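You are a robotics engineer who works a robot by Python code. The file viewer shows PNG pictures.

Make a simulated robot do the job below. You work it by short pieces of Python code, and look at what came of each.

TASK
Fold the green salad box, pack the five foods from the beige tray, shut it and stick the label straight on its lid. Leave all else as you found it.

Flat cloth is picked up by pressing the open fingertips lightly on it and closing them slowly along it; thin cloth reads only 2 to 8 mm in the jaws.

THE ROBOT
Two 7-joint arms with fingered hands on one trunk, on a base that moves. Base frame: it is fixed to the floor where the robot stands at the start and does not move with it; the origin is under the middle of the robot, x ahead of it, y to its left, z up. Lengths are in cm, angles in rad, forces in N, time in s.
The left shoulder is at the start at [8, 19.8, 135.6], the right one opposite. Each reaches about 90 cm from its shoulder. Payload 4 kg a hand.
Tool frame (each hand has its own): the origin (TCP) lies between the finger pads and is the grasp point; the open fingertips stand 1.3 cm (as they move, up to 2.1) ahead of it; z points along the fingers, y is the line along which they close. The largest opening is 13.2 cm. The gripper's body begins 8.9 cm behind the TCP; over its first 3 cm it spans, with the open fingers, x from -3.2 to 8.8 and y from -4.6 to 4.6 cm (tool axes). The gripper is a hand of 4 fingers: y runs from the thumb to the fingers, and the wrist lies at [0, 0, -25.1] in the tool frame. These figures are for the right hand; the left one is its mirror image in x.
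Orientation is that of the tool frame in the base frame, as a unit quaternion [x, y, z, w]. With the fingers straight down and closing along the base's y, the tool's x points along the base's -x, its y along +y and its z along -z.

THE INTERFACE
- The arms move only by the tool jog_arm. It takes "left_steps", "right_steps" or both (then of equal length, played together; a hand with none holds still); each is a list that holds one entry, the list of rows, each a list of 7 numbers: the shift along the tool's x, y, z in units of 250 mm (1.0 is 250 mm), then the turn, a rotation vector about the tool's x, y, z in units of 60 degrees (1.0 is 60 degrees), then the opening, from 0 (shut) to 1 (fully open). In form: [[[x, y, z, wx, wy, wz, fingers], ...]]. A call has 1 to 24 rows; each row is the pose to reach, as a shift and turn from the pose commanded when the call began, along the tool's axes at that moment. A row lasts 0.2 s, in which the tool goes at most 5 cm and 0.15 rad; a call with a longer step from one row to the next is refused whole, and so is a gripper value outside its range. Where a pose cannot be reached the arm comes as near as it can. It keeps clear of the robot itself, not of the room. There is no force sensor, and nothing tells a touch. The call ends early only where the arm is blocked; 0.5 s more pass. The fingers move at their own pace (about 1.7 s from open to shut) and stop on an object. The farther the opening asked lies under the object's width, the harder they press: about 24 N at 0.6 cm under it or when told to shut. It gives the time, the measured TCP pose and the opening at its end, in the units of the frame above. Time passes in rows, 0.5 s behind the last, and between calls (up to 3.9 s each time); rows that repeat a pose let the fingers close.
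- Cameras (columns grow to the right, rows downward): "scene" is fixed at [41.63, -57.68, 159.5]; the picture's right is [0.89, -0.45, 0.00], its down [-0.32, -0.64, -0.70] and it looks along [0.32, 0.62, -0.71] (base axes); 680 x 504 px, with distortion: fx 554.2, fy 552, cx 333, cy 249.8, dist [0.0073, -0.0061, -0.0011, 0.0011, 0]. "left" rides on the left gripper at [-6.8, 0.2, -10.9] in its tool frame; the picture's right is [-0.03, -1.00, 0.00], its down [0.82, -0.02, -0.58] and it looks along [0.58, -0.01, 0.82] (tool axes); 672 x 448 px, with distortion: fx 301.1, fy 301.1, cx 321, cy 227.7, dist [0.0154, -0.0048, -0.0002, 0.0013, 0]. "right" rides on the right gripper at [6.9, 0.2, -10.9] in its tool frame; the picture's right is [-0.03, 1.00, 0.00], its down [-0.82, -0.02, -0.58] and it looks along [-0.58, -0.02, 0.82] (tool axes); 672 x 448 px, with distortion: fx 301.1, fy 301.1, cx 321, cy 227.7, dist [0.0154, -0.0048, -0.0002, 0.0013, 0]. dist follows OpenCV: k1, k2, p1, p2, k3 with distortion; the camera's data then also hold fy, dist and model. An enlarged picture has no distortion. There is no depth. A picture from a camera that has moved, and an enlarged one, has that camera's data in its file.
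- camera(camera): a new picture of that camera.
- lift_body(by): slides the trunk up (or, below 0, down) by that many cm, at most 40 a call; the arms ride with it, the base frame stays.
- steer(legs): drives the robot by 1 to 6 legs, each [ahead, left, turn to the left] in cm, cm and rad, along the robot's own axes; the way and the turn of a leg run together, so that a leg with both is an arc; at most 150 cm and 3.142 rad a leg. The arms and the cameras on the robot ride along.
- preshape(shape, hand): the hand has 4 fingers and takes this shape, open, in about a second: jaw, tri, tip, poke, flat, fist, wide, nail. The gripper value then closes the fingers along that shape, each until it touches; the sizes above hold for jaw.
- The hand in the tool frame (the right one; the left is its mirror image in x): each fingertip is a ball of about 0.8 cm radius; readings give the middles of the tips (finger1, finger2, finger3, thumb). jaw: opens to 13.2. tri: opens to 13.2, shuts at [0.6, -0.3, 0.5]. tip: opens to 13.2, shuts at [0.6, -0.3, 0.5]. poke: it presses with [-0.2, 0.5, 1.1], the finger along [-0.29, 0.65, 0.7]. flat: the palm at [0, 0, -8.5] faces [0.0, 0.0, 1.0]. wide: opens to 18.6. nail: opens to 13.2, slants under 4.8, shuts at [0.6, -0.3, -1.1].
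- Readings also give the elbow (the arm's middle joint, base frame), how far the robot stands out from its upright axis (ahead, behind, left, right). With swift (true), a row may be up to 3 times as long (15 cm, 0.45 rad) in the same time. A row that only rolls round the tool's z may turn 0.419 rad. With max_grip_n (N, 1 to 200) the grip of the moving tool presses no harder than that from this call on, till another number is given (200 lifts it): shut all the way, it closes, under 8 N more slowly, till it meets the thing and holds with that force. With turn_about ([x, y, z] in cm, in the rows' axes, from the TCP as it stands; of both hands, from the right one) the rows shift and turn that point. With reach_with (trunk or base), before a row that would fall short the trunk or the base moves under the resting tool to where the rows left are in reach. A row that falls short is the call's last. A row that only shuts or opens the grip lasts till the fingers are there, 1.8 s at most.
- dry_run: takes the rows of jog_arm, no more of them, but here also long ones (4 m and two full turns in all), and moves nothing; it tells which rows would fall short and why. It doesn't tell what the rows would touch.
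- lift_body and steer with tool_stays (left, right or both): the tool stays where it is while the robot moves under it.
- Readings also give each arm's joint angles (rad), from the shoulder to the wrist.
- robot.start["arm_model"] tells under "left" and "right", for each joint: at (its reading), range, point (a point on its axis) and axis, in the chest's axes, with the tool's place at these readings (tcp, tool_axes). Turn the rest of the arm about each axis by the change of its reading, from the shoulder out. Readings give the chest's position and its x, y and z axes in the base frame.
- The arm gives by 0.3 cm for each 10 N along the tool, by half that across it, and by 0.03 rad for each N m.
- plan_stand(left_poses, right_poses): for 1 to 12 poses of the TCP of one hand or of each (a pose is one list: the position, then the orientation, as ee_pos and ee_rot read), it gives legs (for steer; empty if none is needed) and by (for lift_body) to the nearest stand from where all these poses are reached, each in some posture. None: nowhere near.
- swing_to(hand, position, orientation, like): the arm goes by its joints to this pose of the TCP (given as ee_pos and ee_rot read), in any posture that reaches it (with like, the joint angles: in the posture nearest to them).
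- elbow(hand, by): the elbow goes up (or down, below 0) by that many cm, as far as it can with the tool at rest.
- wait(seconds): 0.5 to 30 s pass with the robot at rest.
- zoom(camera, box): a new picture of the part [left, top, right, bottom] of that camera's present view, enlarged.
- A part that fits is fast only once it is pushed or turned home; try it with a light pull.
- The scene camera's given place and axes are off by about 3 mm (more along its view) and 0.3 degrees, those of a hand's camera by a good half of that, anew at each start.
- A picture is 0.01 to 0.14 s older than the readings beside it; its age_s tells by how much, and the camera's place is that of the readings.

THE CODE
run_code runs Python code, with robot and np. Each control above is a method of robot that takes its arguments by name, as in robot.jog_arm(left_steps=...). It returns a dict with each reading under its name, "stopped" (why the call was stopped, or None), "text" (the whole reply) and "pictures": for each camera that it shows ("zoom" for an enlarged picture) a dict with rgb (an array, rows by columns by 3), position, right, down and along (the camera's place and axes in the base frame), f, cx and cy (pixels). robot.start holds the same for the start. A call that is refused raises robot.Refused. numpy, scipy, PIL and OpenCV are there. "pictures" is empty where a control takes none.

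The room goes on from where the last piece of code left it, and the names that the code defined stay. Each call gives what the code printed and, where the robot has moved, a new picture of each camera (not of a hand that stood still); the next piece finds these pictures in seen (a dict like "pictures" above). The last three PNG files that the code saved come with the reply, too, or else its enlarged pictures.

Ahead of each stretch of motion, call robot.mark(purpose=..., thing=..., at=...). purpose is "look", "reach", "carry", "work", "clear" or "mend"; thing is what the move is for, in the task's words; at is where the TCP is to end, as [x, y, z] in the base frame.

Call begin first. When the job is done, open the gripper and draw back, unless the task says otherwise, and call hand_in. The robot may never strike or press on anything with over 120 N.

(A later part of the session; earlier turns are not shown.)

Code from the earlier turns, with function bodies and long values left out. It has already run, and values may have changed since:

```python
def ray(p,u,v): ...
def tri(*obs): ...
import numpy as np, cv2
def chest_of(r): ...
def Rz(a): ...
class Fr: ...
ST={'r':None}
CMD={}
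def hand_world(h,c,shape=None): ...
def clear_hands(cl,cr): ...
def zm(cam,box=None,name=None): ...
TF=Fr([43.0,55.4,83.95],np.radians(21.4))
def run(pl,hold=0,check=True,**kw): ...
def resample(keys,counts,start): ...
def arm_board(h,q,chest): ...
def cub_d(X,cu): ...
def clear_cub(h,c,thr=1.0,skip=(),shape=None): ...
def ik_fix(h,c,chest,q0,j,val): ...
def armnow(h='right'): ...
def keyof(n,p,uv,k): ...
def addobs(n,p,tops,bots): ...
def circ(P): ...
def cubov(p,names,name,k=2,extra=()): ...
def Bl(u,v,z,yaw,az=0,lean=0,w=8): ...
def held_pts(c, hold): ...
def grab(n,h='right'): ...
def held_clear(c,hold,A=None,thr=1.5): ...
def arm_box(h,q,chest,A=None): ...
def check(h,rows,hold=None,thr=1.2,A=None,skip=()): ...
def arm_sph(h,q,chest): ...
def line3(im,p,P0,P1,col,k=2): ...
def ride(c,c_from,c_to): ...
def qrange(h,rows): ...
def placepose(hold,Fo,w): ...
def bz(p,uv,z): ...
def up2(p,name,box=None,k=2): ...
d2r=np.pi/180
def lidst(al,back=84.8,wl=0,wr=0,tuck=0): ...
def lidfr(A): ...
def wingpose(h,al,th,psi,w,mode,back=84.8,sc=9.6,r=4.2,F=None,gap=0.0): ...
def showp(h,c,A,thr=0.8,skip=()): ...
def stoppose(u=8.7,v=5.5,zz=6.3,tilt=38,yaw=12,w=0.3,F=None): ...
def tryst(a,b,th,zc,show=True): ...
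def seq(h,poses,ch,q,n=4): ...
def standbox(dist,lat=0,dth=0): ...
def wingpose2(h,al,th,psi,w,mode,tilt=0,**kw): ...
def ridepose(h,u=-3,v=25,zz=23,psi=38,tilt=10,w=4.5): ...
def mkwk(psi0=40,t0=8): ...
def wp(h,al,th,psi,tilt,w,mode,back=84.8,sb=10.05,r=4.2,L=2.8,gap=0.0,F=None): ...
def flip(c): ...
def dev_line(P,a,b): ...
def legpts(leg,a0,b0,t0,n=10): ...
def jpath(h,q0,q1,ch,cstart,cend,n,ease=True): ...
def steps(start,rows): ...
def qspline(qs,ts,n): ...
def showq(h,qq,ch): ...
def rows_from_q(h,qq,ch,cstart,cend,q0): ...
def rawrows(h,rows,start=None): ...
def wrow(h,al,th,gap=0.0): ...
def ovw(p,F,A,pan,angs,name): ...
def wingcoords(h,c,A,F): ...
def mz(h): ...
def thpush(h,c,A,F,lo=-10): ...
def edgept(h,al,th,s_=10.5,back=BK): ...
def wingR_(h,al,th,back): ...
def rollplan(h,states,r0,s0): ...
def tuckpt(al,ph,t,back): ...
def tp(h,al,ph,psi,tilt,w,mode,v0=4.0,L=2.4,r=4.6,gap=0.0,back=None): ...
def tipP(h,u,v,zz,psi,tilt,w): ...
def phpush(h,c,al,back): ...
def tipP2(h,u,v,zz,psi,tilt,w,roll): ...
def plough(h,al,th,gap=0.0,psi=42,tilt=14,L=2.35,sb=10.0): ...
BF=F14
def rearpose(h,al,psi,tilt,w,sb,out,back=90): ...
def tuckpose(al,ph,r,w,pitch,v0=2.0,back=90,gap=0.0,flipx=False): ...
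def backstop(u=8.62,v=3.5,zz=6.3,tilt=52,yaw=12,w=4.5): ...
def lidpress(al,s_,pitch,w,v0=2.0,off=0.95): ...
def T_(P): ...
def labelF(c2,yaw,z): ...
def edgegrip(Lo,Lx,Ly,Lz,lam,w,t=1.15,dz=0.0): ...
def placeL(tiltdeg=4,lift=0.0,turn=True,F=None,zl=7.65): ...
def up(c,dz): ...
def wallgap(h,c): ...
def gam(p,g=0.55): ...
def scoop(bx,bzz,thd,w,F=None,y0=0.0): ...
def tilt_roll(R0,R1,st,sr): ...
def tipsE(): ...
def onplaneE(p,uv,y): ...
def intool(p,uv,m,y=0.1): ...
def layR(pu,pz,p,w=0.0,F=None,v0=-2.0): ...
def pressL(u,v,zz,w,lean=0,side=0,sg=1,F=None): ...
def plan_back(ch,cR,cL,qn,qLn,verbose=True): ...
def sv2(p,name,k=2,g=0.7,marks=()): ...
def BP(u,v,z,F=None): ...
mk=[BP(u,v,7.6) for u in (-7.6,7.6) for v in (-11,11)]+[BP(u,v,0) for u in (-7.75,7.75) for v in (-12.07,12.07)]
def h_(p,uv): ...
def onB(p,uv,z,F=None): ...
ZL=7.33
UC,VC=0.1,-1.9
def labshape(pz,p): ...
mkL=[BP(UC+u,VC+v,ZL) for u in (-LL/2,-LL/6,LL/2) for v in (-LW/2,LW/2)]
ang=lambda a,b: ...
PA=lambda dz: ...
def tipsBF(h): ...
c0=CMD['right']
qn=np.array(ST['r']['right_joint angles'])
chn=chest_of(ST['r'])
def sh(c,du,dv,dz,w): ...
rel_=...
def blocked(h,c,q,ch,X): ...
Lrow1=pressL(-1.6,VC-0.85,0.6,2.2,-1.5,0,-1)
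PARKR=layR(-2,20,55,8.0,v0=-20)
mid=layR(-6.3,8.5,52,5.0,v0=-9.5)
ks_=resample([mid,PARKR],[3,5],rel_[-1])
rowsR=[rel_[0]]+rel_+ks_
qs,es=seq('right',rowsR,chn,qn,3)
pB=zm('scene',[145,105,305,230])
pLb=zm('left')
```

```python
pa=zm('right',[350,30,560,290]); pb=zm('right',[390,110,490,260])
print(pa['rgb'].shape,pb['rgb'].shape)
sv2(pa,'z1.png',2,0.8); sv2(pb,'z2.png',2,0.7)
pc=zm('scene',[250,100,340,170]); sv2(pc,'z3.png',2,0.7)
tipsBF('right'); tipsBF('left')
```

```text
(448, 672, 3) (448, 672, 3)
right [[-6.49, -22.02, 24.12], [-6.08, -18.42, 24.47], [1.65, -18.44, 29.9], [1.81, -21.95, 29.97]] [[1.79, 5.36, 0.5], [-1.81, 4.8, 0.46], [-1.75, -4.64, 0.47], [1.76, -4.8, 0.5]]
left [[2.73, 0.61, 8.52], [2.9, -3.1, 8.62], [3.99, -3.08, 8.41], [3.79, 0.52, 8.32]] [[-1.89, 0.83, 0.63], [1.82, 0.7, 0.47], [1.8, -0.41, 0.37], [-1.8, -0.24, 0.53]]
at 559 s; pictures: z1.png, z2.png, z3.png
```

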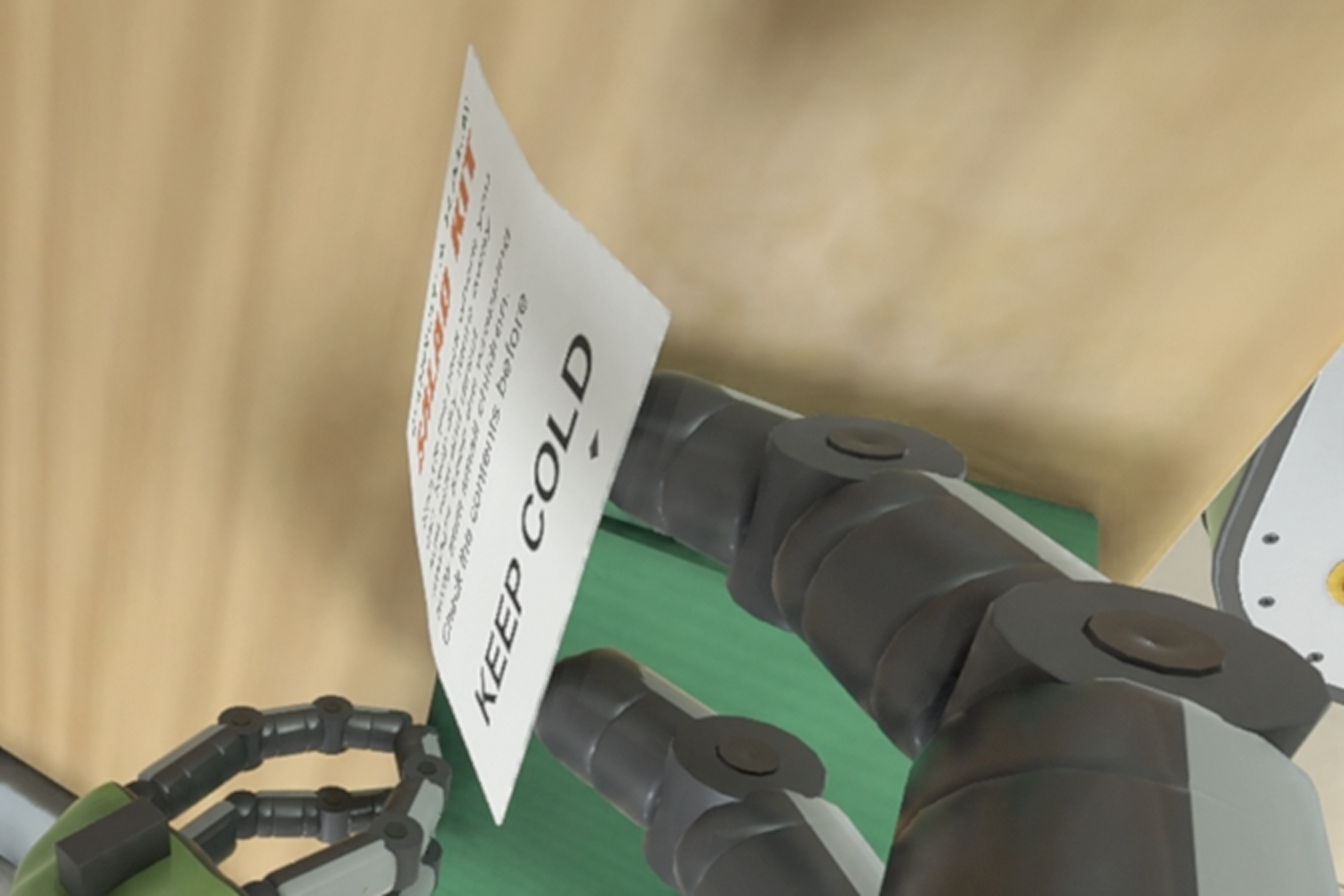

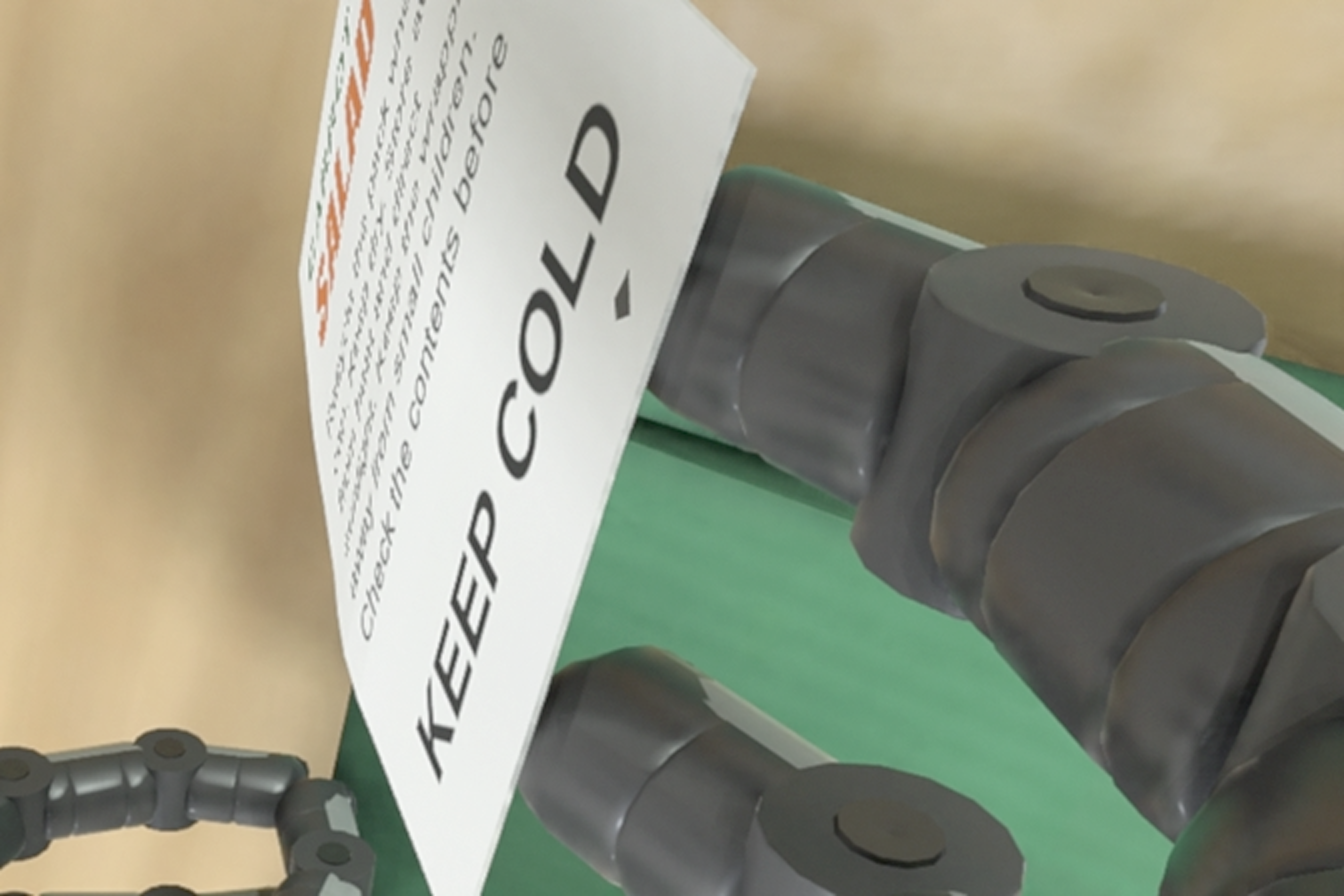

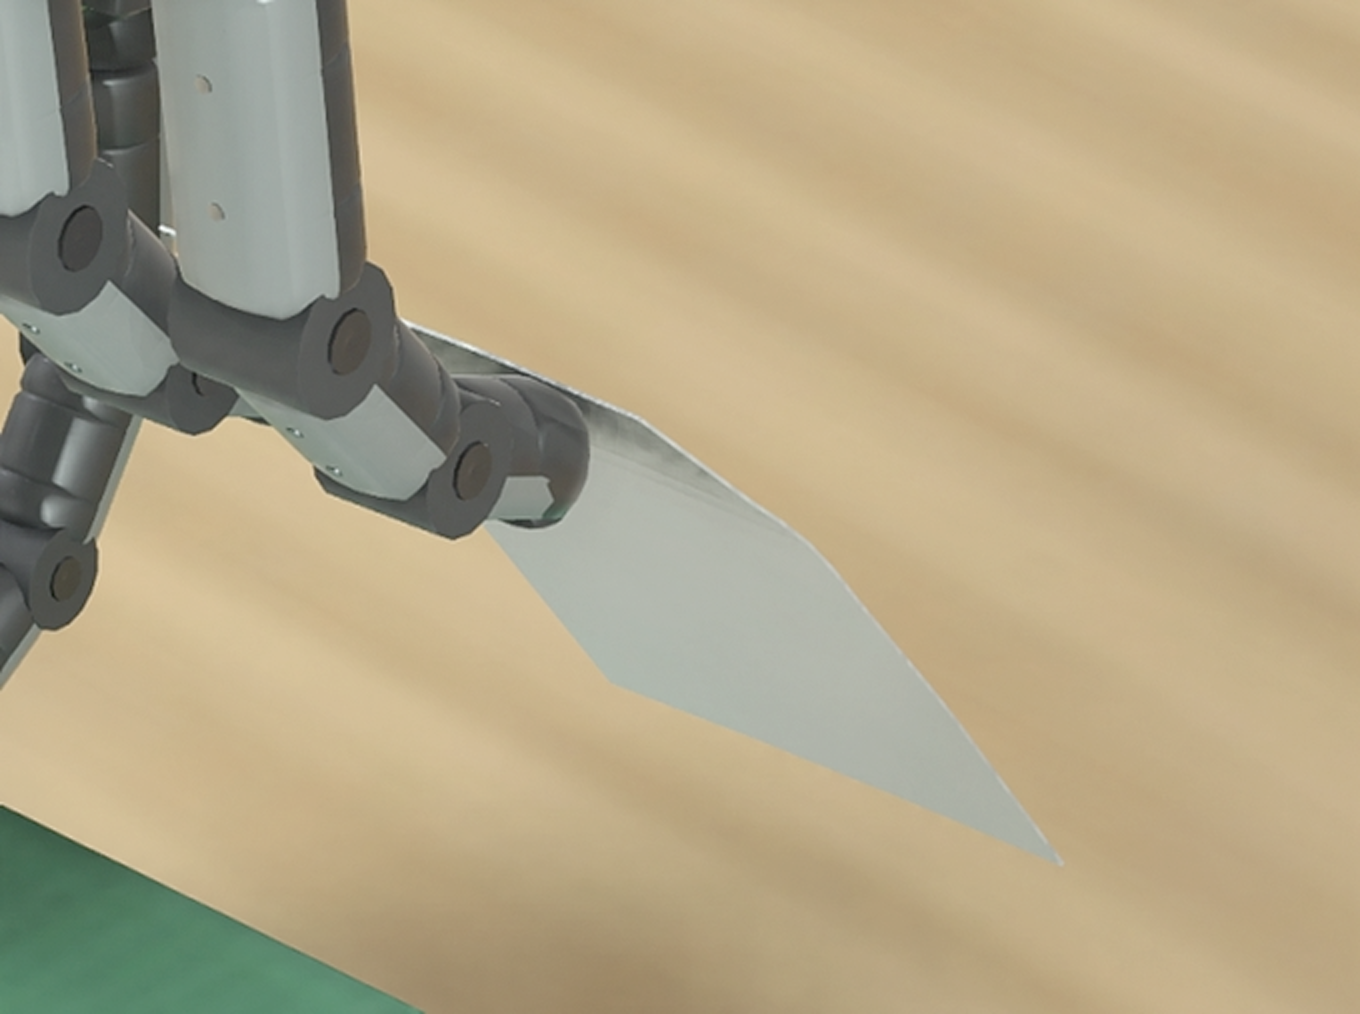

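```python
m=mz('right')
LAB={}
for nm_,a_,b_ in [('endN',(668,315),(640,420)),('kinkN',(545,185),(810,540)),('farN',(471,45),(1062,864)),('farF',(406,430),(612,685))]:
    X_,res=tri(h_(pa,a_),h_(pc,b_)); LAB[nm_]=m[1].T@(X_-m[0]); print(nm_,np.round(LAB[nm_],2),np.round(res,2),np.round(BF.inv(X_),2))
def toolray(p,uv,x):
    o,d=ray(*h_(p,uv)); o=m[1].T@(o-m[0]); d=m[1].T@d; return np.round(o+d*(x-o[0])/d[0],2)
print('endF',[toolray(pa,(498,824),x_) for x_ in (-3.4,-3.8)],'kinkF',toolray(pa,(432,660),-3.8),'dot',[toolray(pb,(623,297),x_) for x_ in (1.6,1.8,2.0)])
pBx=zm('scene',[140,110,300,250]); sv2(pBx,'z1.png',2,0.7,mk)
print(ST['r']['text'])
```

```text
endN [ 4.01  4.36 -1.01] [0.01 0.01] [ -6.53 -24.24  25.93]
kinkN [4.54 4.03 2.52] [0.05 0.05] [ -4.23 -24.76  23.24]
farN [ 5.34  4.64 10.21] [0. 0.] [ -0.3  -25.56  16.59]
farF [-2.09  4.29 11.27] [0.05 0.05] [  0.56 -18.12  15.92]
endF [array([-3.4 ,  4.  ,  0.08]), array([-3.8 ,  4.14,  0.5 ])] kinkF [-3.8   3.91  4.81] dot [array([1.6 , 4.91, 1.65]), array([1.8 , 4.74, 1.18]), array([2.  , 4.56, 0.71])]
clock: 557.8
left_ee_pos: [67.39, 38.72, 93.04]
left_ee_rot: [0.859, -0.493, -0.071, 0.118]
left_gripper_width: 0.02
left_shape: jaw
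left_fingertips: [[-1.89, 0.83, 0.63], [1.82, 0.7, 0.47], [1.8, -0.41, 0.37], [-1.8, -0.24, 0.53]]
left_joint angles: [-0.435, 0.745, 0.178, 0.656, 0.949, -2.334, -1.943]
left_elbow: [43.35, 35.61, 120.79]
right_ee_pos: [71.69, 19.3, 111.76]
right_ee_rot: [0.828, -0.472, 0.15, -0.262]
right_gripper_width: 8.15
right_shape: jaw
right_fingertips: [[1.79, 5.36, 0.5], [-1.81, 4.8, 0.46], [-1.75, -4.64, 0.47], [1.76, -4.8, 0.5]]
right_joint angles: [0.021, -0.56, 0.913, 2.082, 0.791, -2.3, -2.243]
right_elbow: [40.76, -1.29, 111.32]
right joints allow a turn about the tool's z of: [5.411, -1.047]
trunk travel left (down, up): [-81.2, 2.8]
robot x, y, heading: [22.48, 9.72, 0.642]
stands out: [66.0, 27.5, 28.7, 30.6]
chest position: [22.46, 9.74, 140.24]
chest axes: [[0.802, 0.5973, -0.0006], [-0.5973, 0.802, 0.0008], [0.0009, -0.0003, 1.0]]
at 559 s; pictures: z1.png
```

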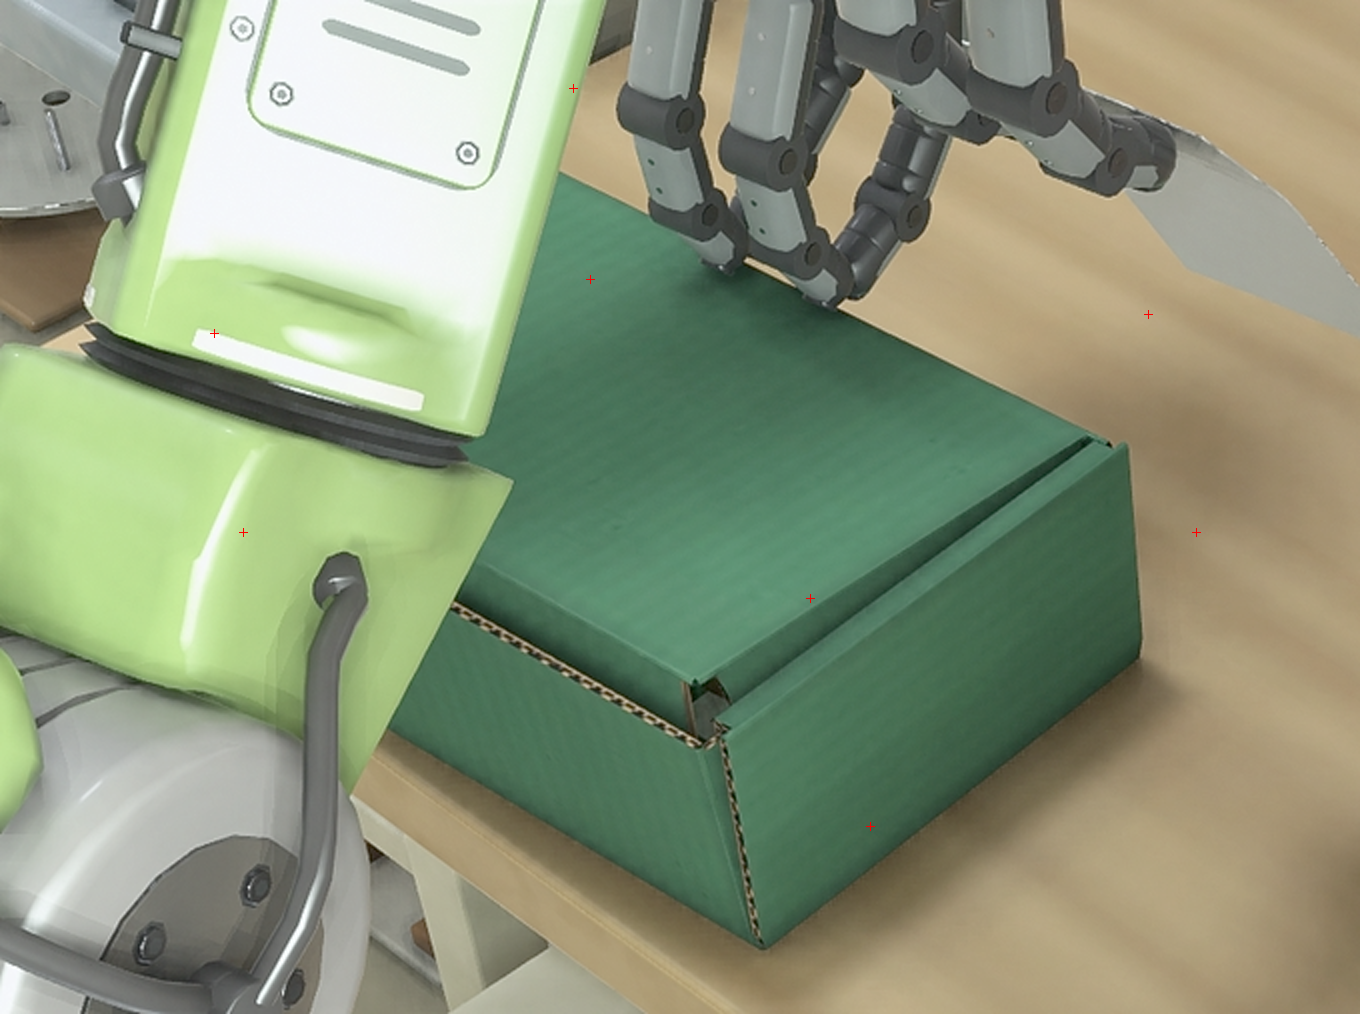

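```python
fr=onB(pBx,(765,948),0); br=onB(pBx,(1141,656),0); fe_=onB(pBx,(390,727),0)
bk=[onB(pBx,uv,7.45) for uv in [(560,172),(1090,435)]]
bkL=[onB(pLb,uv,7.45) for uv in [(684,0),(657,240),(601,680)]]
print(fr,br,fe_,bk,bkL)
print('yaw',ang(fr,br),ang(fr,fe_)-90,ang(bk[1],bk[0])-90,ang(bkL[2],bkL[0])-90)
yaw=-6.2; ctr=(fr+br)/2+Rz(yaw*d2r)@np.array([0,12.25,0]); print(ctr)
BF0=BF
BN=Fr(BF0.o+BF0.R@np.array([ctr[0],ctr[1],0]),BF0.th+yaw*d2r)
print([T_(BP(u,v,0,BN)).tolist() for u in (-7.75,7.75) for v in (-12.1,12.1)])
mk=[BP(u,v,7.45,BN) for u in (-7.5,7.5) for v in (-11,11)]+[BP(u,v,0,BN) for u in (-7.6,7.6) for v in (-12.25,12.25)]+[BP(-7.4,-11,z_,BN) for z_ in (8.0,8.5,9.0)]
sv2(pBx,'z1.png',2,0.7,mk); sv2(pLb,'z2.png',2,0.7,mk)
mL=mz('left'); print([np.round(BN.inv(mL[0]+mL[1]@np.array(t_)),2).tolist() for t_ in ST['r']['left_fingertips']])
```

```text
[-13.07 -12.76   0.  ] [  2.19 -14.11   0.  ] [-11.9    2.09   0.  ] [array([4.05, 8.38, 7.45]), array([  2.25, -12.89,   7.45])] [array([3.66, 5.89, 7.45]), array([3.36, 2.01, 7.45]), array([  1.91, -13.44,   7.45])]
yaw -5.1 -4.5 -4.799999999999997 -5.200000000000003
[-4.12 -1.26  0.  ]
[[1.74, -38.08, 0.2], [0.57, -13.91, 0.2], [17.22, -37.33, 0.2], [16.05, -13.16, 0.2]]
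[[6.61, 2.6, 8.52], [7.17, -1.07, 8.62], [8.26, -0.94, 8.41], [7.67, 2.62, 8.32]]
at 559 s; pictures: z1.png, z2.png
```

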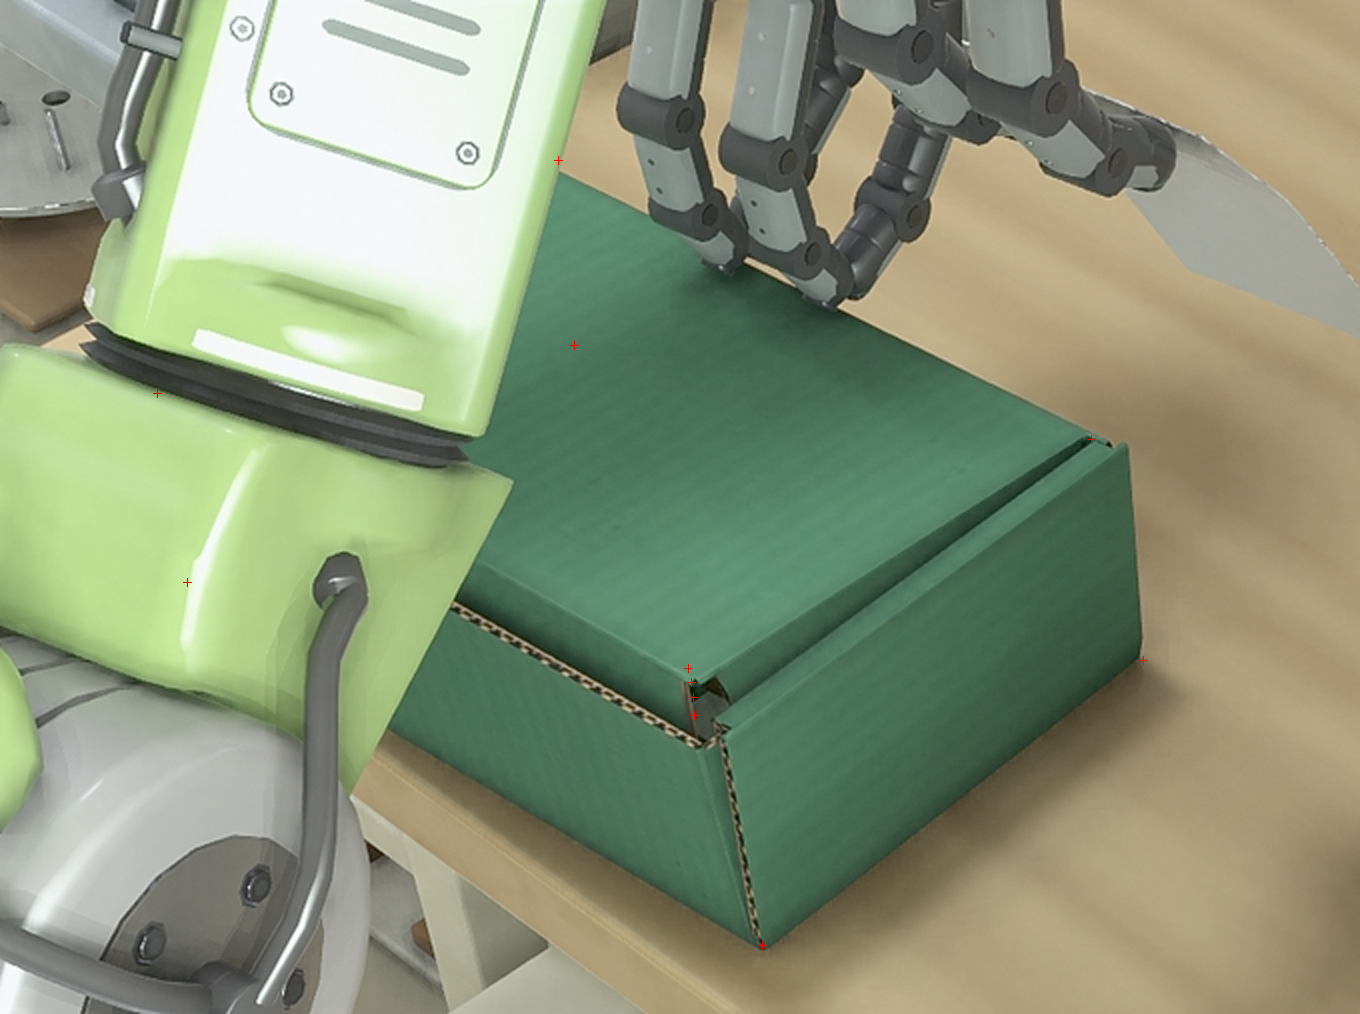

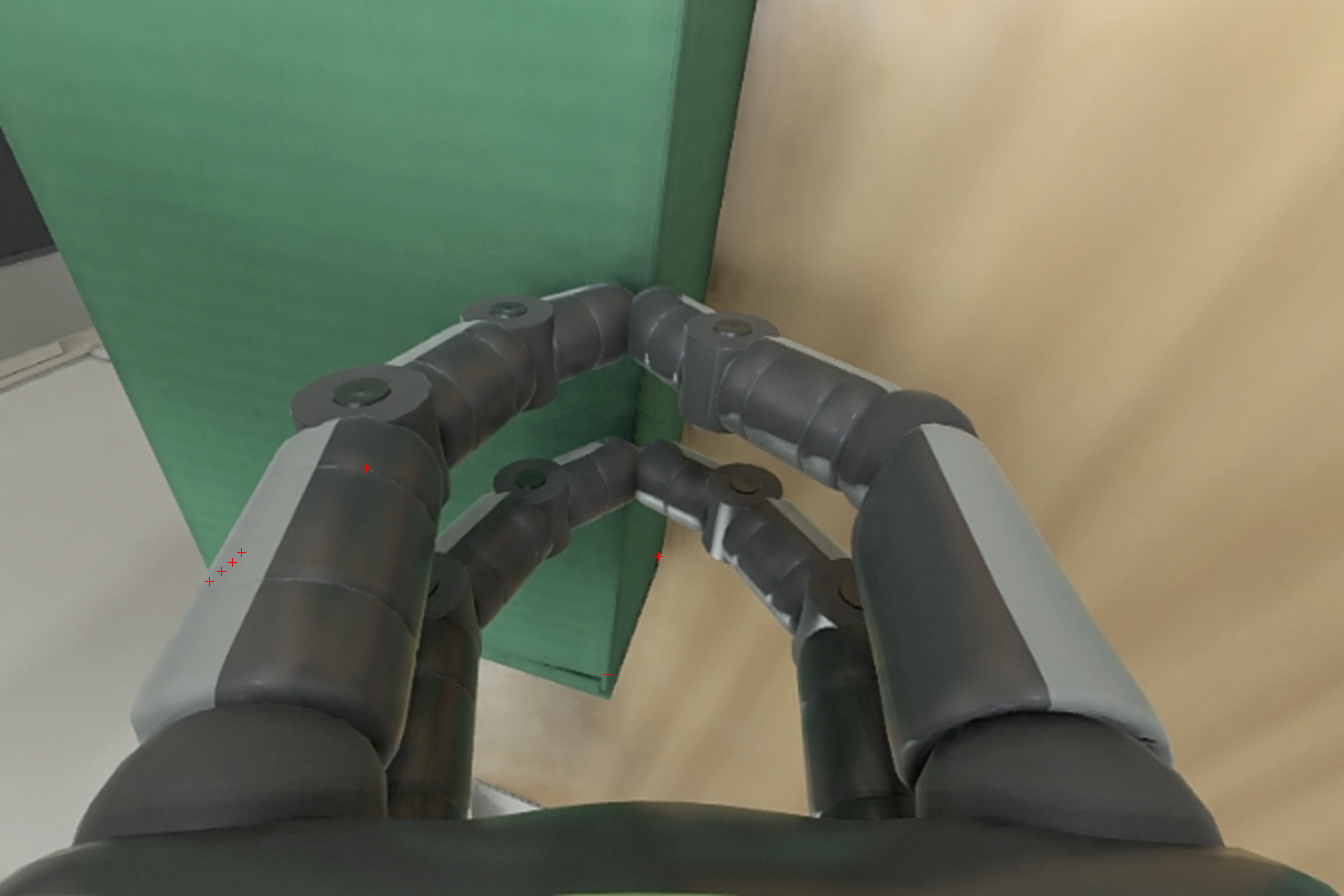

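```python
yaw=-4.9; ctr=(fr+br)/2+Rz(yaw*d2r)@np.array([0,12.25,0])
BN=Fr(BF0.o+BF0.R@np.array([ctr[0],ctr[1],0]),BF0.th+yaw*d2r); print(ctr)
def hookL(F,v,uf,zr,lean=-20,w=4.0):
    """left hand: front fingertip centres at u=uf, rear fingertip centres at height zr"""
    d=w/2+0.8; cu=uf+d*np.cos(lean*d2r); cz=zr+d*np.sin(lean*d2r)
    return pressL(cu,v,cz-ZL,w,lean,0,-1,F)
cL=CMD['left']; qLn=np.array(ST['r']['left_joint angles']); chn=chest_of(ST['r'])
k0=(cL[0]+np.array([0,0,1.6]),cL[1],0.0)
k1=pressL(3.5,0.5,4.6,1.5,4,0,-1,BN); k2=hookL(BN,0,-7.0,12.8,-14,3.4); k3=hookL(BN,0,-9.3,11.0)
rowsL=resample([k0,k1,k2,k3,hookL(BN,0,-9.3,9.2),hookL(BN,0,-9.3,7.6)],[1,2,3,2,1,3],cL)
rowsL2=resample([hookL(BN,0,-9.3,8.25),hookL(BN,0,-8.6,8.3),hookL(BN,0,-3.6,8.3)],[1,1,5],rowsL[-1])
qs,es=seq('left',rowsL+rowsL2,chn,qLn,2); print(steps(cL,rowsL),es.max(),np.round(qs.min(0),2),np.round(qs.max(0),2),min(clear_hands(c,mz('right'))[0] for c in rowsL+rowsL2))
for c in rowsL+rowsL2[-1:]:
    d=c[2]/2+0.8; print([np.round(BN.inv(c[0]+c[1]@np.array([0,y,0.5])),2).tolist() for y in (d,-d)])
```

```text
[-4.39 -1.23  0.  ]
[2.75 0.11] 0.008010968423465135 [-0.71 -0.33  0.22  0.66  0.48 -2.6  -2.09] [-0.43  0.72  0.63  1.88  1.08 -1.97 -1.78] 9.1
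[[7.03, 0.78, 9.77], [8.57, 0.91, 9.33]]
[[4.49, 0.63, 10.94], [6.81, 0.72, 10.53]]
[[1.95, 0.5, 12.04], [5.05, 0.5, 11.82]]
[[-1.06, 0.33, 11.95], [2.67, 0.33, 12.08]]
[[-4.04, 0.17, 11.8], [0.28, 0.17, 12.41]]
[[-7.0, -0.0, 11.59], [-2.15, -0.0, 12.8]]
[[-8.16, -0.0, 10.34], [-3.09, -0.0, 11.89]]
[[-9.3, 0.0, 9.08], [-4.04, 0.0, 11.0]]
[[-9.3, 0.0, 7.28], [-4.04, 0.0, 9.2]]
[[-9.3, 0.0, 6.75], [-4.04, 0.0, 8.67]]
[[-9.3, 0.0, 6.22], [-4.04, 0.0, 8.13]]
[[-9.3, 0.0, 5.68], [-4.04, 0.0, 7.6]]
[[-3.6, 0.0, 6.38], [1.66, 0.0, 8.3]]
at 559 s; pictures: none, as the robot has not moved
```

```python
robot.mark(purpose='mend',thing='lid of the green salad box',at=[float(x) for x in rowsL2[-1][0]])
run({'left':rowsL+[rowsL[-1]]+rowsL2})
mL=mz('left'); print([np.round(BN.inv(mL[0]+mL[1]@np.array(t_)),2).tolist() for t_ in ST['r']['left_fingertips']])
B2=Fr(BN.o+BN.R[:,0]*5.0,BN.th)
def boxmarks(F): return [BP(u,v,z_,F) for u,z_ in ((-7.45,7.1),(7.5,7.45)) for v in (-11,11)]+[BP(u,v,0,F) for u in (-7.6,7.6) for v in (-12.25,12.25)]
pBx=zm('scene',[145,105,305,230]); sv2(pBx,'z1.png',2,0.7,boxmarks(B2)); pLb=zm('left'); sv2(pLb,'z2.png',2,0.7,boxmarks(B2))
```

```text
left box [-5.39 -1.17  7.91] meas-cmd [ 0.14 -0.04  0.1 ] rot [ 0.06  0.12 -0.16] w 3.99 q [-0.64 -0.16  0.42  1.69  0.51 -1.99 -2.08]
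right box [ -2.25 -20.18  27.58] meas-cmd [ 0.04 -0.18 -0.16] rot [ 0.03 -0.1   0.27] w 8.06 q [ 0.02 -0.58  0.96  2.05  0.79 -2.29 -2.25]
t 563.0 chest [22.54, 9.89, 139.88] stopped None
[[-3.45, 1.8, 6.5], [-3.43, -1.81, 6.41], [1.82, -1.82, 8.3], [1.69, 1.84, 8.33]]
at 563 s; pictures: scene, left, z1.png, z2.png
```

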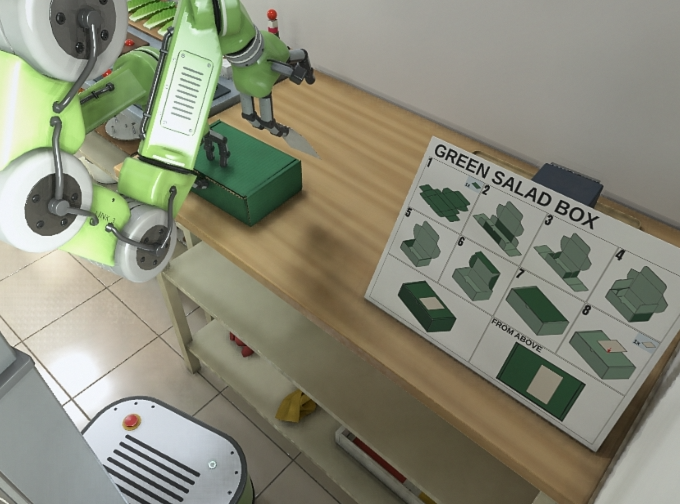

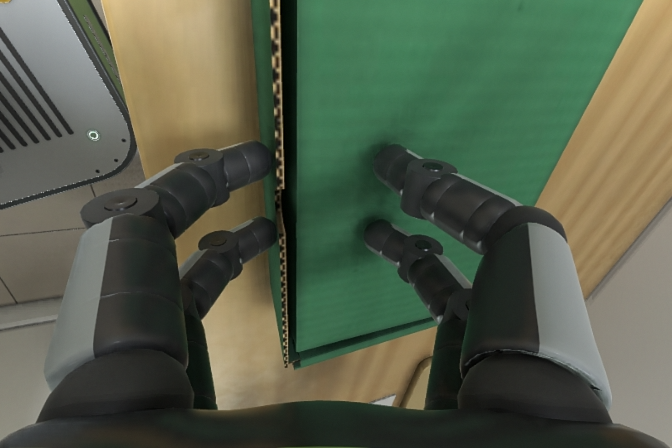

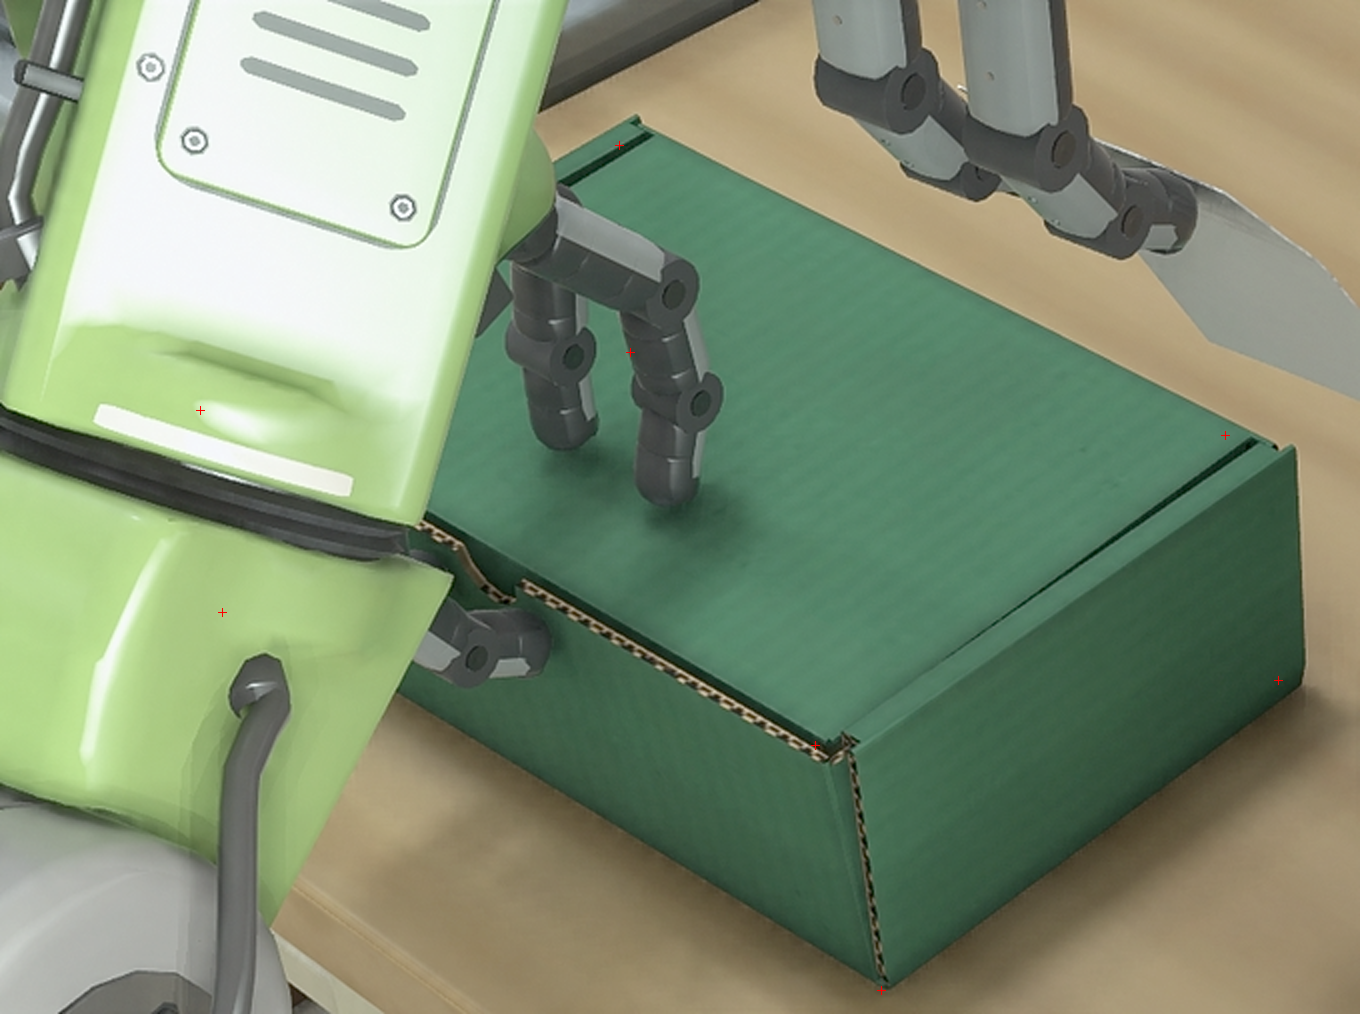

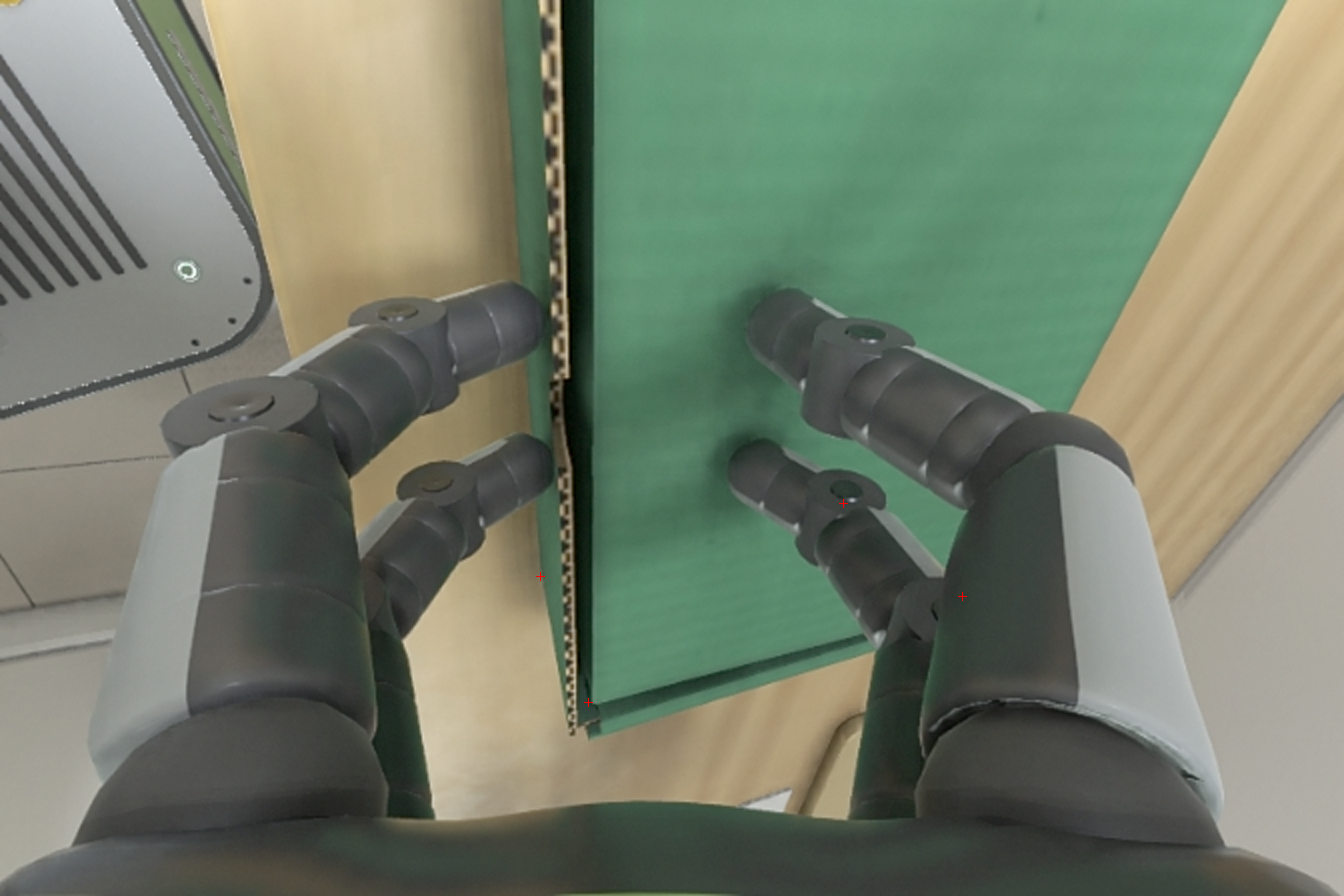

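```python
g=lambda p,uv,z: onB(p,uv,z,B2)
fr=g(pBx,(888,987),0); br=g(pBx,(1303,682),0); fe_=g(pBx,(400,693),0); lb=[g(pBx,uv,7.45) for uv in [(1252,438),(640,133)]]
lf=[g(pLb,uv,7.1) for uv in [(592,700),(594,0)]]; lbl=[g(pLb,uv,7.45) for uv in [(1070,412),(1283,0)]]
print(fr,br,fe_,lb,lf,lbl)
yy=[ang(fr,br),ang(fr,fe_)-90,ang(*lb)-90,ang(*lf)-90,ang(*lbl)-90]; print(np.round(yy,1))
yaw=float(np.mean(yy[:3])); cb=(lb[0]+lb[1])/2-Rz(yaw*d2r)@np.array([7.55,0,0]); cs_=(fr+br)/2+Rz(yaw*d2r)@np.array([0,12.25,0]); print(yaw,cb,cs_)
ctr=(cb+cs_)/2
BF=Fr(B2.o+B2.R@np.array([ctr[0],ctr[1],0]),B2.th+yaw*d2r); B=BF; print(T_(BF.o),(BF.th-TF.th)/d2r)
tipsBF('left')
# label in the right hand now
m=mz('right'); pa=zm('right',[350,30,560,290]); pc=zm('scene',[250,100,340,170]); sv2(pa,'z1.png',2,0.8); sv2(pc,'z2.png',2,0.7); print(ST['r']['right_fingertips'])
```

```text
[ -7.44 -12.33   0.  ] [  7.92 -12.84   0.  ] [-7.02  5.83  0.  ] [array([  7.8 , -11.64,   7.45]), array([ 8.26, 10.97,  7.45])] [array([ -7.32, -10.95,   7.1 ]), array([-6.78,  7.08,  7.1 ])] [array([ 8.35, -2.82,  7.45]), array([8.48, 7.47, 7.45])]
[-1.9 -1.3 -1.2 -1.7 -0.7]
-1.4666666666666668 [ 0.48 -0.14  7.45] [ 0.55 -0.34  0.  ]
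[ 14.14 -25.49   0.2 ] 2.60337955513673
left [[-9.02, 1.81, 6.5], [-8.9, -1.8, 6.41], [-3.66, -1.67, 8.3], [-3.88, 1.98, 8.33]] [[-1.82, 2.79, 0.49], [1.79, 2.79, 0.58], [1.78, -2.79, 0.59], [-1.87, -2.66, 0.52]]
[[1.86, 4.78, 0.56], [-1.81, 4.8, 0.46], [-1.75, -4.64, 0.47], [1.76, -4.8, 0.5]]
at 563 s; pictures: z1.png, z2.png
```

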